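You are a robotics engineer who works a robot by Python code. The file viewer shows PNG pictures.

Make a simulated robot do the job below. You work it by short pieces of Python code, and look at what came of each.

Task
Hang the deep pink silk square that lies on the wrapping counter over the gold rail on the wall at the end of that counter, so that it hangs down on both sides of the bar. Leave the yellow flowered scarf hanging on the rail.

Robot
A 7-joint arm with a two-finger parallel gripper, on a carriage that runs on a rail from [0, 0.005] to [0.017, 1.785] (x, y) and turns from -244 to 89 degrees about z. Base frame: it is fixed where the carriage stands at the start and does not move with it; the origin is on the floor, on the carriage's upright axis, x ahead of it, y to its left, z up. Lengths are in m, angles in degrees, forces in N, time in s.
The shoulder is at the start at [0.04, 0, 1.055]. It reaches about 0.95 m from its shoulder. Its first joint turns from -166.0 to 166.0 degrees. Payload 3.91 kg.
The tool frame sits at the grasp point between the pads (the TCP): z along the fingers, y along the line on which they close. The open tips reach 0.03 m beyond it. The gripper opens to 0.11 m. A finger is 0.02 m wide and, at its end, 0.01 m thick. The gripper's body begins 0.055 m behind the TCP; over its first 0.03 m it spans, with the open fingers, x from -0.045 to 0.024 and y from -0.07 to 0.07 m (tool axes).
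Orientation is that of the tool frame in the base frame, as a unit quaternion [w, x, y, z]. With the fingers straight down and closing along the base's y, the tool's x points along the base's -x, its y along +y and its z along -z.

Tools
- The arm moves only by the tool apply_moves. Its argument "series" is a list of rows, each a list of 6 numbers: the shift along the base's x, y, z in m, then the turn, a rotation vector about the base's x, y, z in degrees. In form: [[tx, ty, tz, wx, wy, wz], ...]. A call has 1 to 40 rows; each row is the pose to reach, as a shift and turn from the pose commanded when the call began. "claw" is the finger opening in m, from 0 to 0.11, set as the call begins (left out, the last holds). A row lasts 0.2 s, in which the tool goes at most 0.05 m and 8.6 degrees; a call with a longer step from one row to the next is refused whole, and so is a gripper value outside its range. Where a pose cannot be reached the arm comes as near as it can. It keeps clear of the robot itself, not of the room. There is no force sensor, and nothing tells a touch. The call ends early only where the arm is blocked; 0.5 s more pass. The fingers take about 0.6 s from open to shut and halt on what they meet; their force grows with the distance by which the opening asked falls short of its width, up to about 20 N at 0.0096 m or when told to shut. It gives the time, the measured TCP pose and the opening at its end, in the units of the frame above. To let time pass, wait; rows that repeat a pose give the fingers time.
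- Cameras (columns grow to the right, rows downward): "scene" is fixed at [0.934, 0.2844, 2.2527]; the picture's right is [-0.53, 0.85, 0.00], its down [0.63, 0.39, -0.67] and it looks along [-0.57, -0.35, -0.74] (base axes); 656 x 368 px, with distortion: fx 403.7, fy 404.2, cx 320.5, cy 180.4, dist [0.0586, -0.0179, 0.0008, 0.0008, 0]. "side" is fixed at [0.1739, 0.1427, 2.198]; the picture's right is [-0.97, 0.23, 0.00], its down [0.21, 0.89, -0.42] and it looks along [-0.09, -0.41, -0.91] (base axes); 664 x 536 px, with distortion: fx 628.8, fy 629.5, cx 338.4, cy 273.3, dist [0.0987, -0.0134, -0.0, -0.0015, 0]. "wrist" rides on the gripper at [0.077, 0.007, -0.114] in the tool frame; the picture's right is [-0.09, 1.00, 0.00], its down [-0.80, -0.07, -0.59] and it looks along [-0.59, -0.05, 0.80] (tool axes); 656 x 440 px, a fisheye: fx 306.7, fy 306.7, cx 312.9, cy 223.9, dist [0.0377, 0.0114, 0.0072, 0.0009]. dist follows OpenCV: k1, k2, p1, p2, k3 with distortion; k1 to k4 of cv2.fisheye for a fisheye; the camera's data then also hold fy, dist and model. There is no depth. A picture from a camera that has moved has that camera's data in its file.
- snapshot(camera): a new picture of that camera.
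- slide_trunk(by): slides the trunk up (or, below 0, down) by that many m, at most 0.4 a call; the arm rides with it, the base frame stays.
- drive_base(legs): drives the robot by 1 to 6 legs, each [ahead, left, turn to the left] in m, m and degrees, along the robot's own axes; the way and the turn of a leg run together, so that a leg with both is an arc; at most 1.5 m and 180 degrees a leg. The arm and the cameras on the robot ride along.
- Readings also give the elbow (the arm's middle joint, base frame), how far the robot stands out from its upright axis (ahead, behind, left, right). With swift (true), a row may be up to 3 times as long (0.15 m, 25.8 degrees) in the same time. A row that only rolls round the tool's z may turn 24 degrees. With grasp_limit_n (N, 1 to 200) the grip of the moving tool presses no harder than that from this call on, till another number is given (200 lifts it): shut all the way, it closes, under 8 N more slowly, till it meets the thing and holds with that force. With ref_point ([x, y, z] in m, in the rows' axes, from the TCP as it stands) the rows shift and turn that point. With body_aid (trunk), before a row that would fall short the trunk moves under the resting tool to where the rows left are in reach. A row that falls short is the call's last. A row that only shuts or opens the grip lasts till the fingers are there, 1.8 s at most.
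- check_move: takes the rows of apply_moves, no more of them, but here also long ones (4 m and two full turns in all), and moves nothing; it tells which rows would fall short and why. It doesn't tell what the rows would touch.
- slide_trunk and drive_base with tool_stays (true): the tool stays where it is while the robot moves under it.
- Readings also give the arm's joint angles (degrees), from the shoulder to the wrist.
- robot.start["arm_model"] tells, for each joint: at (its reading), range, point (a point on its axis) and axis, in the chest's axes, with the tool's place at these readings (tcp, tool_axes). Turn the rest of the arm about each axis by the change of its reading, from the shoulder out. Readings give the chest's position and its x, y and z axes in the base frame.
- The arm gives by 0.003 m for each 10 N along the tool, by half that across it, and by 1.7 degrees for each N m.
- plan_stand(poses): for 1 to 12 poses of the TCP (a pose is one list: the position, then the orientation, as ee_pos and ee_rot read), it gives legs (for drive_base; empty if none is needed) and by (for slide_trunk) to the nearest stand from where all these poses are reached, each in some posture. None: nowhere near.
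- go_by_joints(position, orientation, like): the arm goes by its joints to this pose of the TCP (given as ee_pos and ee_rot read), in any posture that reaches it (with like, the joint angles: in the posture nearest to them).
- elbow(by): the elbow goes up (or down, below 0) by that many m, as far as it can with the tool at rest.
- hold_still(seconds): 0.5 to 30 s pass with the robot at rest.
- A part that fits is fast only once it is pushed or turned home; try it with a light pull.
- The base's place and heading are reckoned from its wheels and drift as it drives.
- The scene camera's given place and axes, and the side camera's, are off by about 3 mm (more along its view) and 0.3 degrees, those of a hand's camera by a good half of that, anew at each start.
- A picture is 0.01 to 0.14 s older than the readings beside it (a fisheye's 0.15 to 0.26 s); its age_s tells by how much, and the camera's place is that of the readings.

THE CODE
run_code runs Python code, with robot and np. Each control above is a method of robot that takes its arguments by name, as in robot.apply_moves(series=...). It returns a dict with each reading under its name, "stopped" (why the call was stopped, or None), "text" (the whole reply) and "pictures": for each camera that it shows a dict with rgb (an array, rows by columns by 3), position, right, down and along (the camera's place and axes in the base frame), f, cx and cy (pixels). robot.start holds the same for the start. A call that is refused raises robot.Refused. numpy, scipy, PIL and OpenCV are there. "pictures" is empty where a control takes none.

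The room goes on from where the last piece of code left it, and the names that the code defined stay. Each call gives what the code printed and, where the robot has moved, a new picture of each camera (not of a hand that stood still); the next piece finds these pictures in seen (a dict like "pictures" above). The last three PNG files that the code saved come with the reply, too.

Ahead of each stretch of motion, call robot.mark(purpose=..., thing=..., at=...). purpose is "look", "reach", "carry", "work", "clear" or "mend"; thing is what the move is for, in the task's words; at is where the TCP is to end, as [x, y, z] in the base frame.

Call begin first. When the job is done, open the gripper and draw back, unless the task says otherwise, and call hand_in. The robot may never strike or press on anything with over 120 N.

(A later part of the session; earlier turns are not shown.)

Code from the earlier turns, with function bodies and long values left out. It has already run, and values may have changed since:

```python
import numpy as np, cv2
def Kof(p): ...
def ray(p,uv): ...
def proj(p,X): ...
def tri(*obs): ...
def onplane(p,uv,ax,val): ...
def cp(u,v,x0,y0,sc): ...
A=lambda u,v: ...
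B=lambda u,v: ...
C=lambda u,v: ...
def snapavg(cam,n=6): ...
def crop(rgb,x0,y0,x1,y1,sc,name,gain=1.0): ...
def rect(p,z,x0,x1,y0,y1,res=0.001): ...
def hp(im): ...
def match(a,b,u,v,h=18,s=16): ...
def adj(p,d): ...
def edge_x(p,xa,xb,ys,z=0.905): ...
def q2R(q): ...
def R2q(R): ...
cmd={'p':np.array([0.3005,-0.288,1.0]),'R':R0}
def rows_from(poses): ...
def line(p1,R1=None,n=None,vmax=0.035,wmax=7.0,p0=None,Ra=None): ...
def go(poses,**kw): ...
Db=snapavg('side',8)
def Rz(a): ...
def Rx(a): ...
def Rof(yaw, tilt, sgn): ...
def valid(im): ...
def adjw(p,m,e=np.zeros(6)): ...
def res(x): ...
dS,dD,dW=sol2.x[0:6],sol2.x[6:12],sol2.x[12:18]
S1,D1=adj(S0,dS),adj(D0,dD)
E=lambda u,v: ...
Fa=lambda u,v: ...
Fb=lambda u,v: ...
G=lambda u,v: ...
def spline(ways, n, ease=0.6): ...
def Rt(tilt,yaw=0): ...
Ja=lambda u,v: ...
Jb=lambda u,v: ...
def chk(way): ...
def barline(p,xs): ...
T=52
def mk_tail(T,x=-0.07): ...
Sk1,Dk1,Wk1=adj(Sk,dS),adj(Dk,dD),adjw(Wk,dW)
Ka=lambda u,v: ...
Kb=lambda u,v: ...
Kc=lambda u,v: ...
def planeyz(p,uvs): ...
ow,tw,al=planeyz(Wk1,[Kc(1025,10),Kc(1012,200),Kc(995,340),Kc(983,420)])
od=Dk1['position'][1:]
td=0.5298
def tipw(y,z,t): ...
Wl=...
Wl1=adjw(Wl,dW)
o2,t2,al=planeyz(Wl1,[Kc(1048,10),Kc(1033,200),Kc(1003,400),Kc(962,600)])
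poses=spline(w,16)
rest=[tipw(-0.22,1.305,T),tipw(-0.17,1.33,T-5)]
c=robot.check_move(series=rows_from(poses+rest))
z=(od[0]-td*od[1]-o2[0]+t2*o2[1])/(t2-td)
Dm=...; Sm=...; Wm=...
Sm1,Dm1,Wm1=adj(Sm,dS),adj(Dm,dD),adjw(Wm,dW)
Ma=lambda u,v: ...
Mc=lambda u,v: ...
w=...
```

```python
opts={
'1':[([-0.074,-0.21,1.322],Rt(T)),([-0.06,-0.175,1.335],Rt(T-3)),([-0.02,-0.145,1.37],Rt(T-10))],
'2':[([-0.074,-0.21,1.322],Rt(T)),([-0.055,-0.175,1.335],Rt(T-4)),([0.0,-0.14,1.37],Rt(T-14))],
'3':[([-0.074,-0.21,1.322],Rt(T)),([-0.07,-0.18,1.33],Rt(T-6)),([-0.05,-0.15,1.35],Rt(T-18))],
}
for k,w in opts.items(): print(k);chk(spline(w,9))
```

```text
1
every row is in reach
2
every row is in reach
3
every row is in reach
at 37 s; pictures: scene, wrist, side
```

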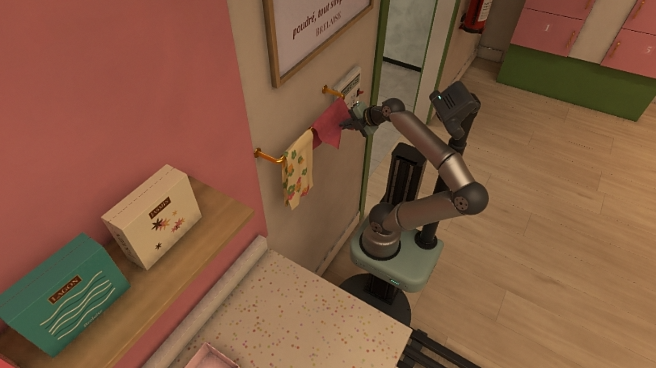

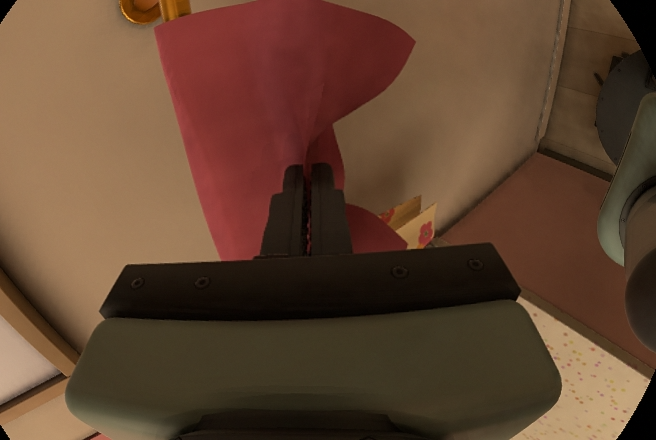

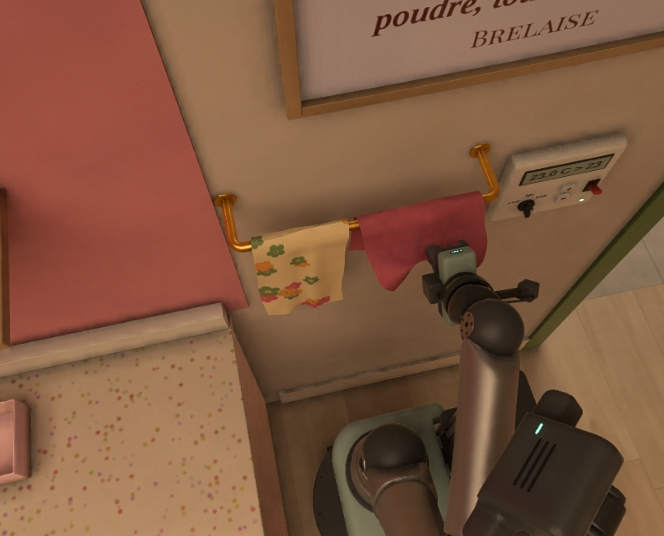

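```python
robot.mark(purpose='clear',thing='deep pink silk square',at=[0.0,-0.14,1.37])
r=go([(cmd['p'].copy(),cmd['R'])],claw=0.045)
crop(robot.snapshot(camera='scene')['pictures']['scene']['rgb'],250,50,400,220,6,'a.png',1.4)
crop(robot.snapshot(camera='wrist')['pictures']['wrist']['rgb'],50,0,556,300,3,'c.png',1.6)
```

```text
t: 37.4
ee_pos: [-0.0742, -0.2336, 1.3238]
ee_rot: [-0.001, -0.001, 0.899, -0.439]
finger_gap: 0.0449
joint angles: [97.0, -46.0, -17.0, 123.7, 8.8, 52.7, -116.9]
elbow: [0.0585, 0.2487, 1.34]
joints allow a turn about the tool's z of: [330.0, 0.0]
trunk travel left (down, up): [-0.5, 0.09]
robot x, y, heading: [-0.0035, 0.0001, -0.1]
stands out: [0.209, 0.209, 1.995, 0.278]
chest position: [0.0005, 0.0002, 1.055]
chest axes: [[1.0, 0.0, 0.0], [0.0, 1.0, 0.0], [0.0, 0.0, 1.0]]
stopped None err mm [-0.2    -0.2403  0.3302]
at 38 s; pictures: scene, wrist, side, a.png, c.png
```

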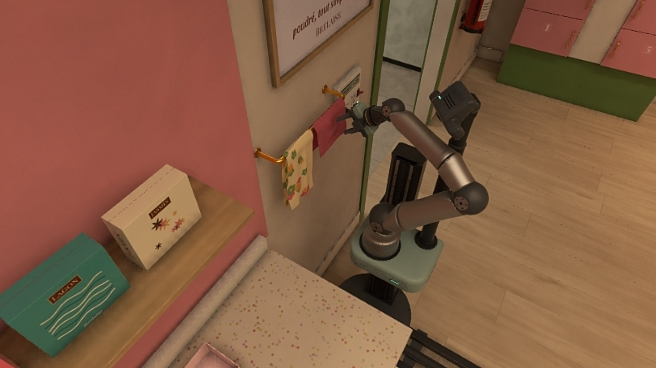

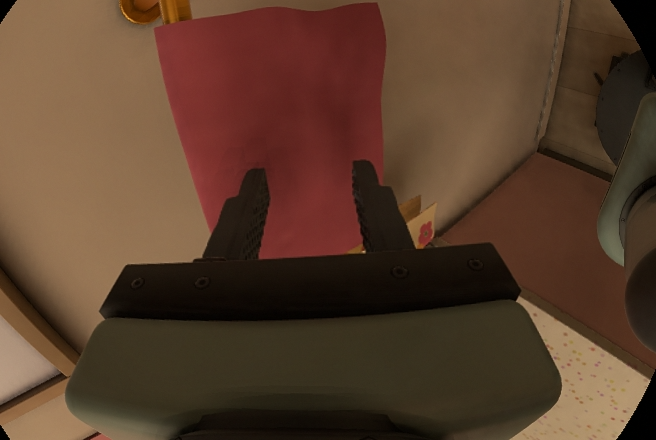

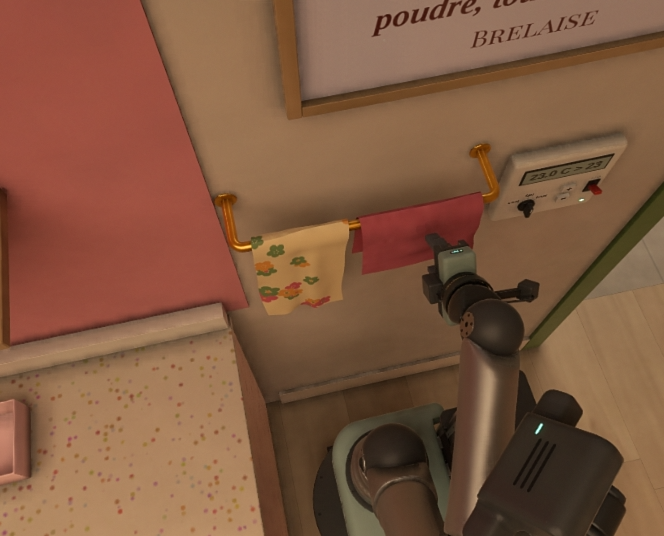

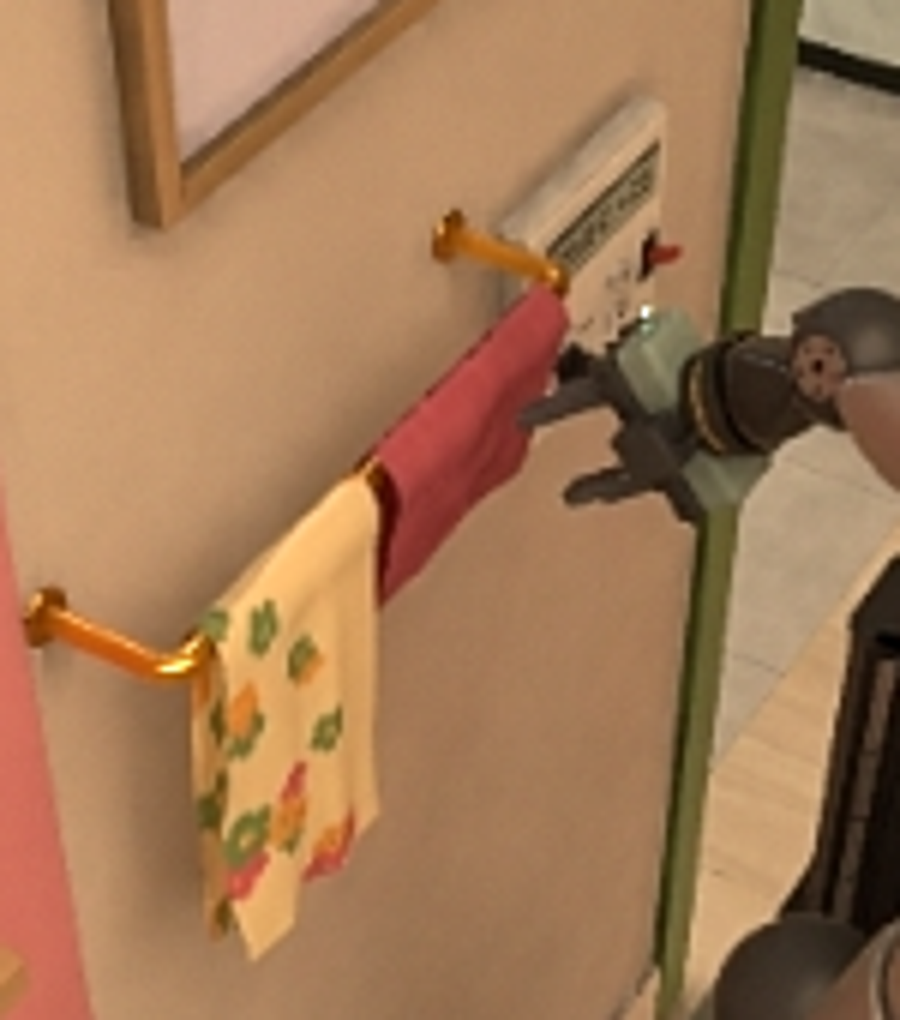

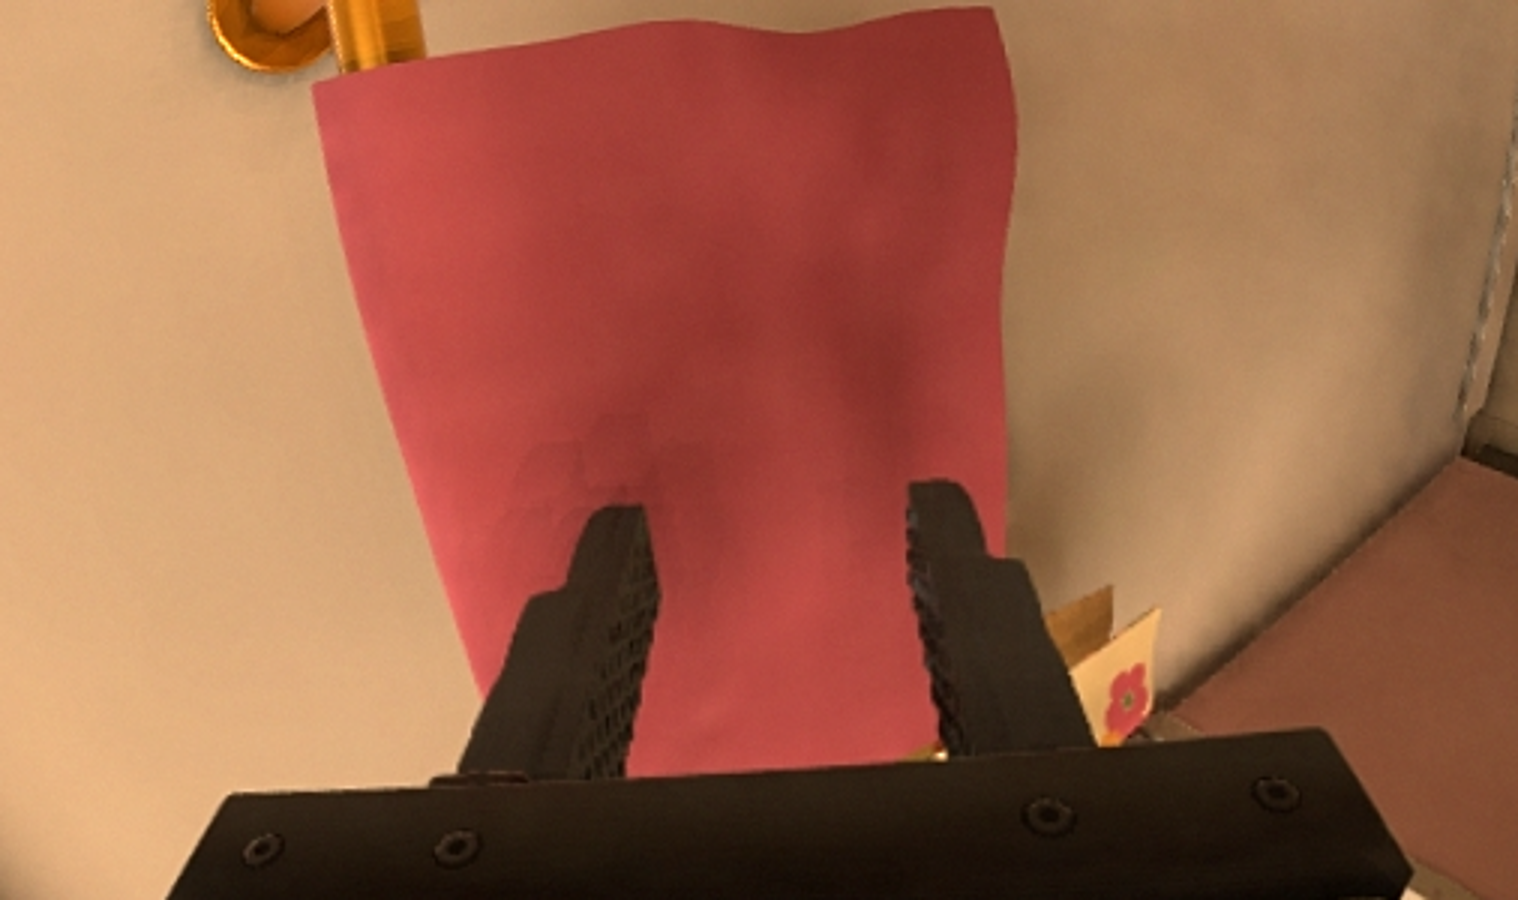

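```python
w=[([-0.068,-0.195,1.33],Rt(T-1)),([-0.045,-0.163,1.345],Rt(T-6)),([0.0,-0.14,1.37],Rt(T-14))]
poses=spline(w,7)
c=robot.check_move(series=rows_from(poses));print(c['text'])
if 'every row is in reach' in c['text']:
    robot.mark(purpose='clear',thing='deep pink silk square',at=w[-1][0])
    r=go(poses,claw=0.11)
    Sn=snapavg('scene',4);Dn=snapavg('side',4);Wn=snapavg('wrist',2)
    crop(Sn['rgb'],250,50,400,220,6,'a.png',1.4)
    crop(Dn['rgb'],200,100,640,340,3,'b.png',1.4)
    crop(Wn['rgb'],50,0,556,300,3,'c.png',1.6)
```

```text
every row is in reach
t: 40.8
ee_pos: [-0.0009, -0.1392, 1.3707]
ee_rot: [0.001, 0.0, 0.945, -0.327]
finger_gap: 0.1096
joint angles: [104.0, -50.8, -5.3, 111.7, 7.6, 82.8, -107.3]
elbow: [0.1044, 0.265, 1.3226]
joints allow a turn about the tool's z of: [320.0, -50.0]
trunk travel left (down, up): [-0.5, 0.09]
robot x, y, heading: [-0.0035, 0.0001, -0.1]
stands out: [0.209, 0.209, 1.995, 0.211]
chest position: [0.0004, 0.0003, 1.0542]
chest axes: [[1.0, 0.0, 0.0001], [0.0, 1.0, 0.0], [-0.0001, 0.0, 1.0]]
stopped None err mm [-0.9  0.8  0.7]
at 41 s; pictures: scene, wrist, side, a.png, b.png, c.png
```

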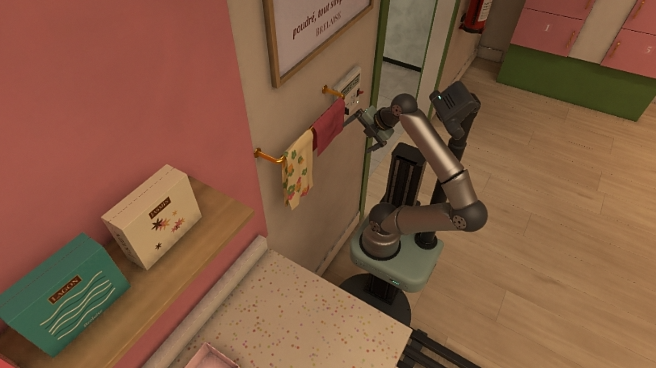

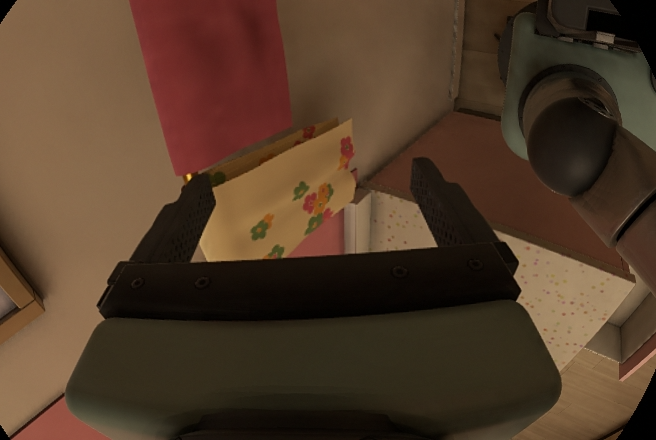

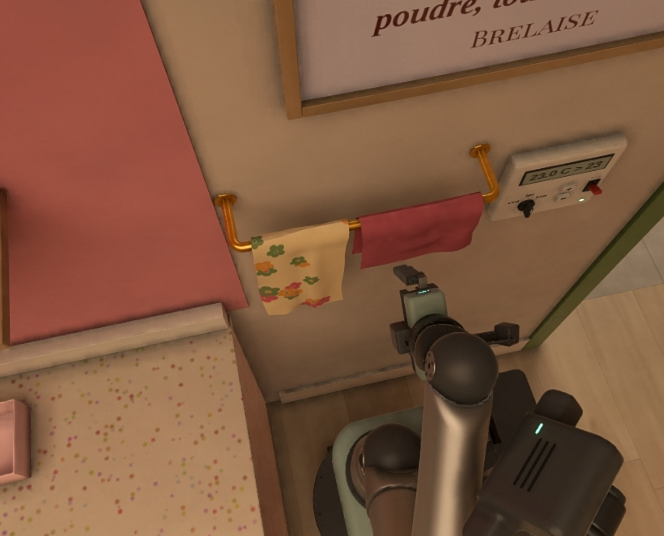

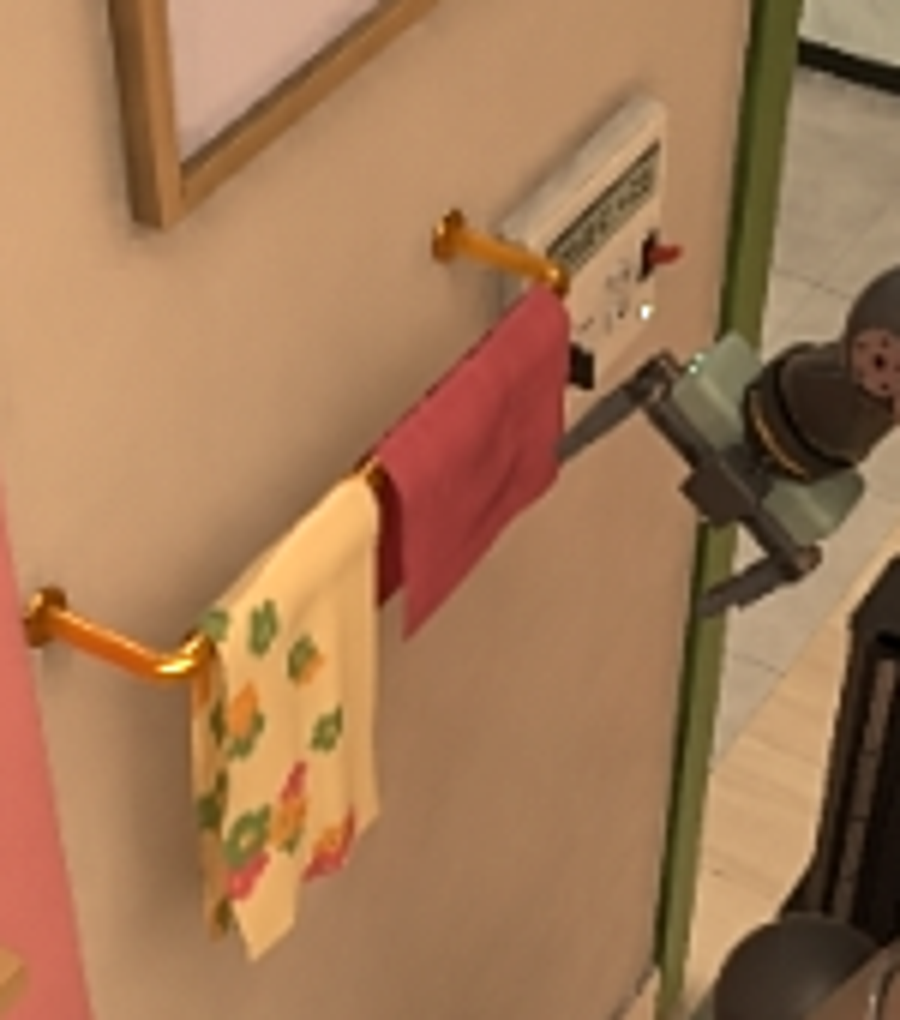

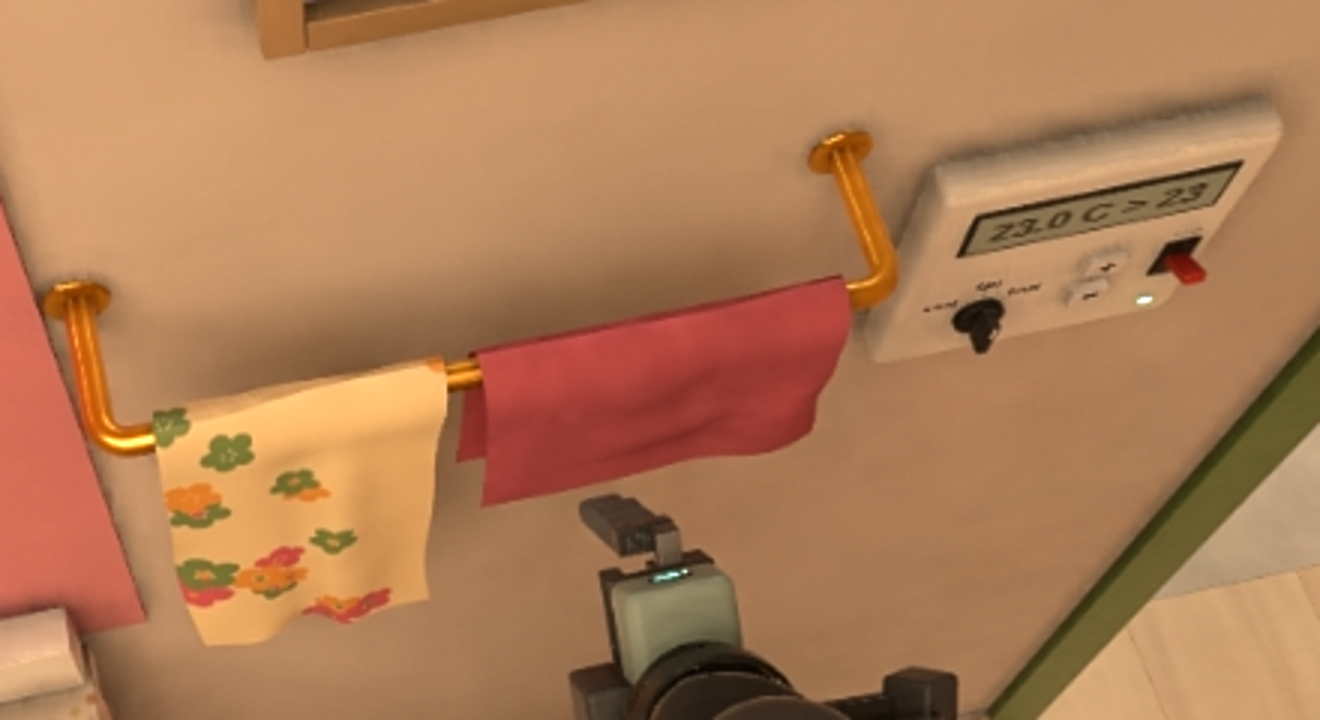

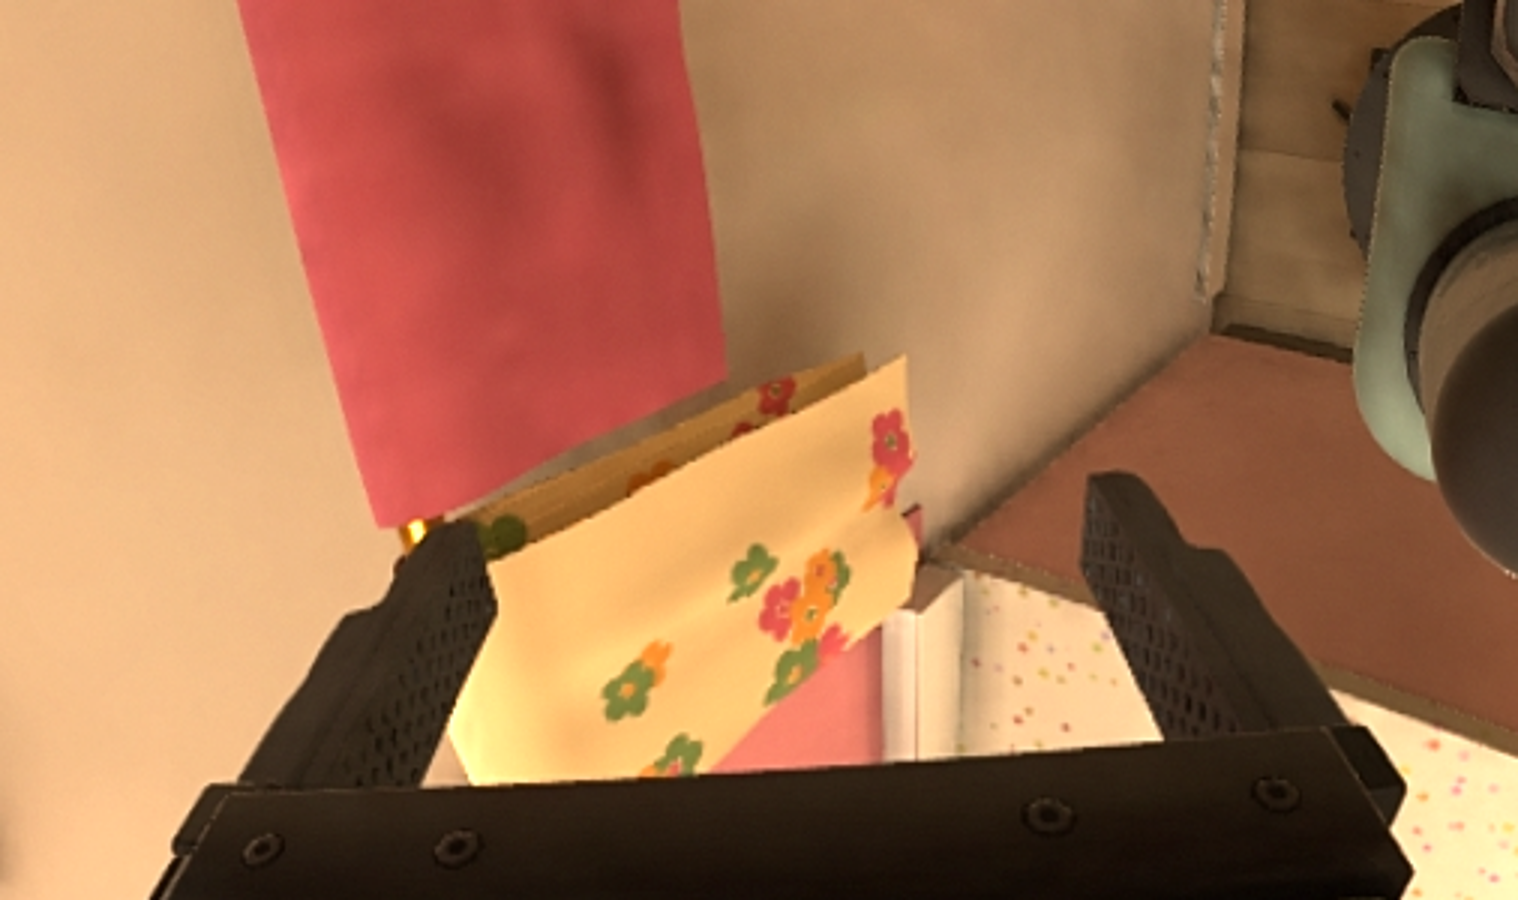

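```python
Nb=lambda u,v:cp(u,v,200,100,3)
Sn1,Dn1,Wn1=adj(Sn,dS),adj(Dn,dD),adjw(Wn,dW)
print('front corner',tri((Sn1,Ma(405,640)),(Dn1,Nb(482,507)),(Wn1,Mc(726,378))))
print('back corner',[onplane(Dn1,Nb(456,461),1,y) for y in (-0.32,-0.33)])
robot.hold_still(seconds=4)
Do=snapavg('side',4)
def mask(p):
    a=p['rgb'][185:290,340:500].astype(float);return (a[...,1]/a[...,0]<0.45)&(a[...,2]/a[...,0]>0.22)
for p in (Dn,Do):
    m=mask(p);print(m.sum(),np.argwhere(m).mean(0))
print('scarf change',np.abs(Do['rgb'][220:318,248:348].astype(float)-Db['rgb'][220:318,248:348]).mean())
crop(Do['rgb'],200,100,640,340,3,'b.png',1.4)
```

```text
front corner (array([ 0.0306, -0.2945,  1.2128]), [0.0007, 0.0003, 0.0005])
back corner [array([ 0.0397, -0.32  ,  1.2258]), array([ 0.0368, -0.33  ,  1.2048])]
6173 [44.5744 77.461 ]
6173 [44.5848 77.4586]
scarf change 8.838095238095239
at 45 s; pictures: scene, wrist, side, b.png
```

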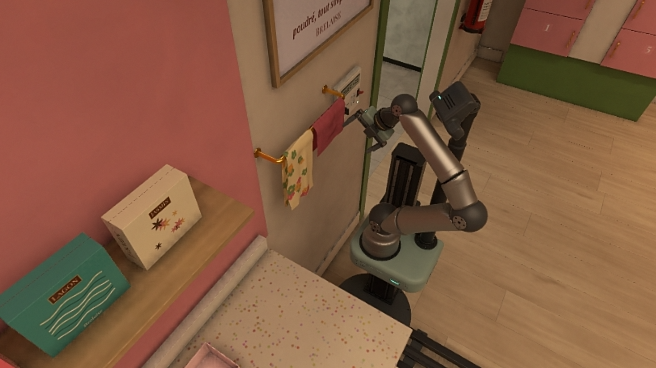

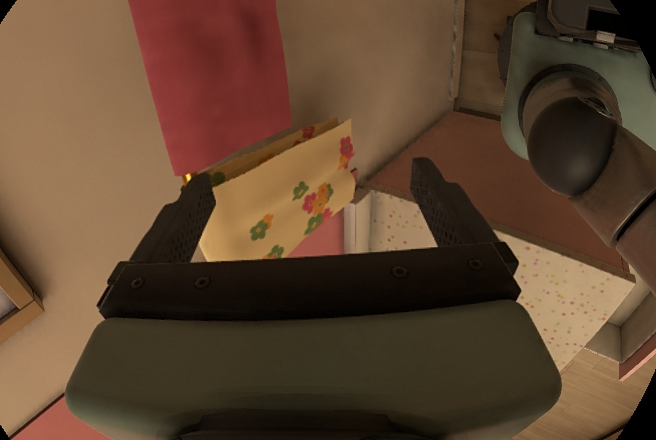

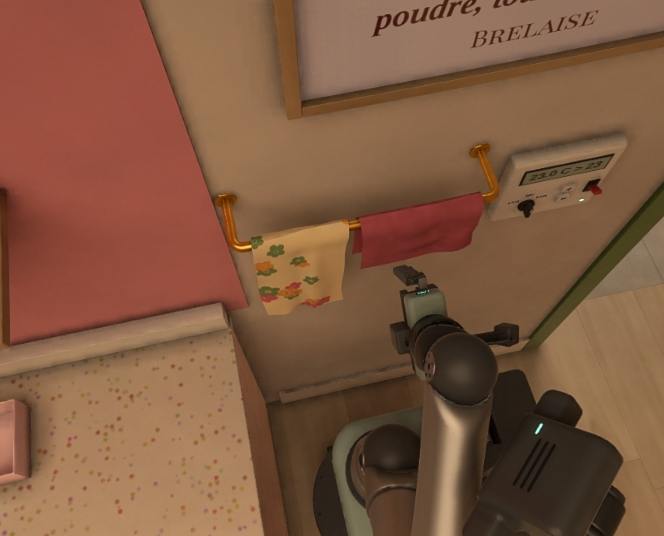

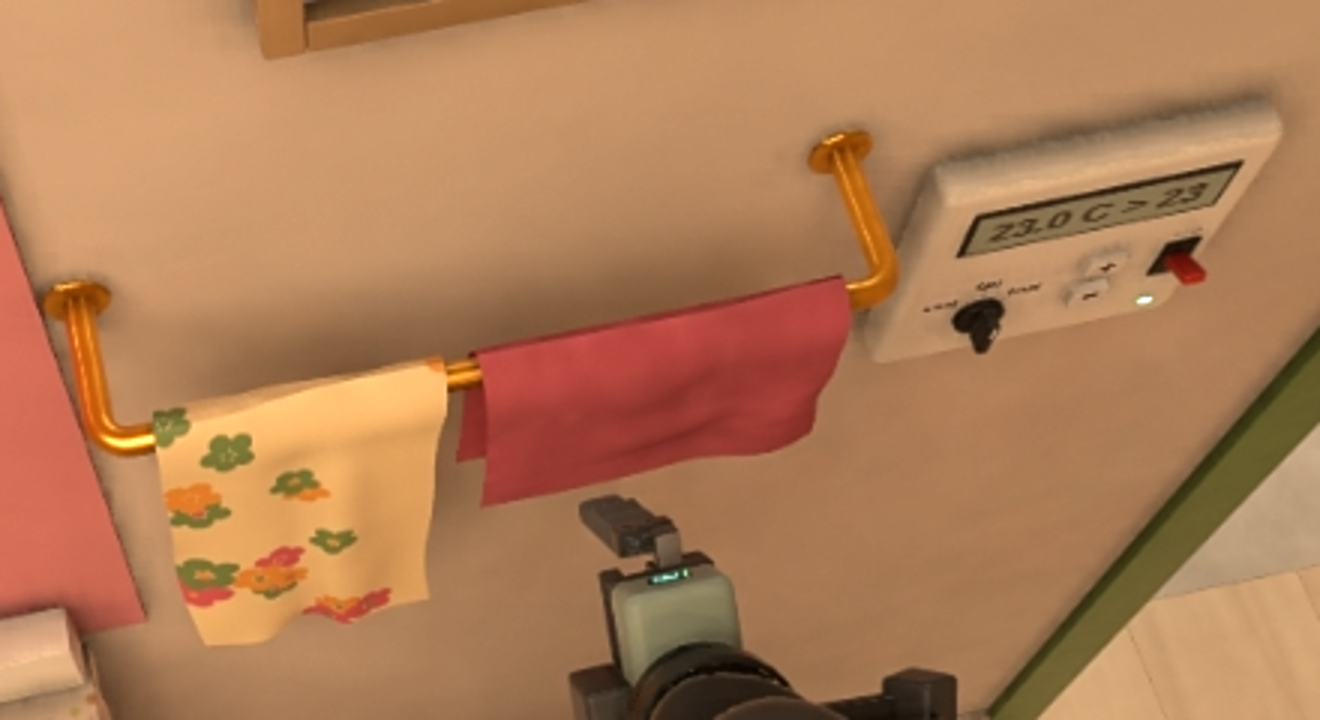

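Request:
hand_in()

```text
Handed in.
```

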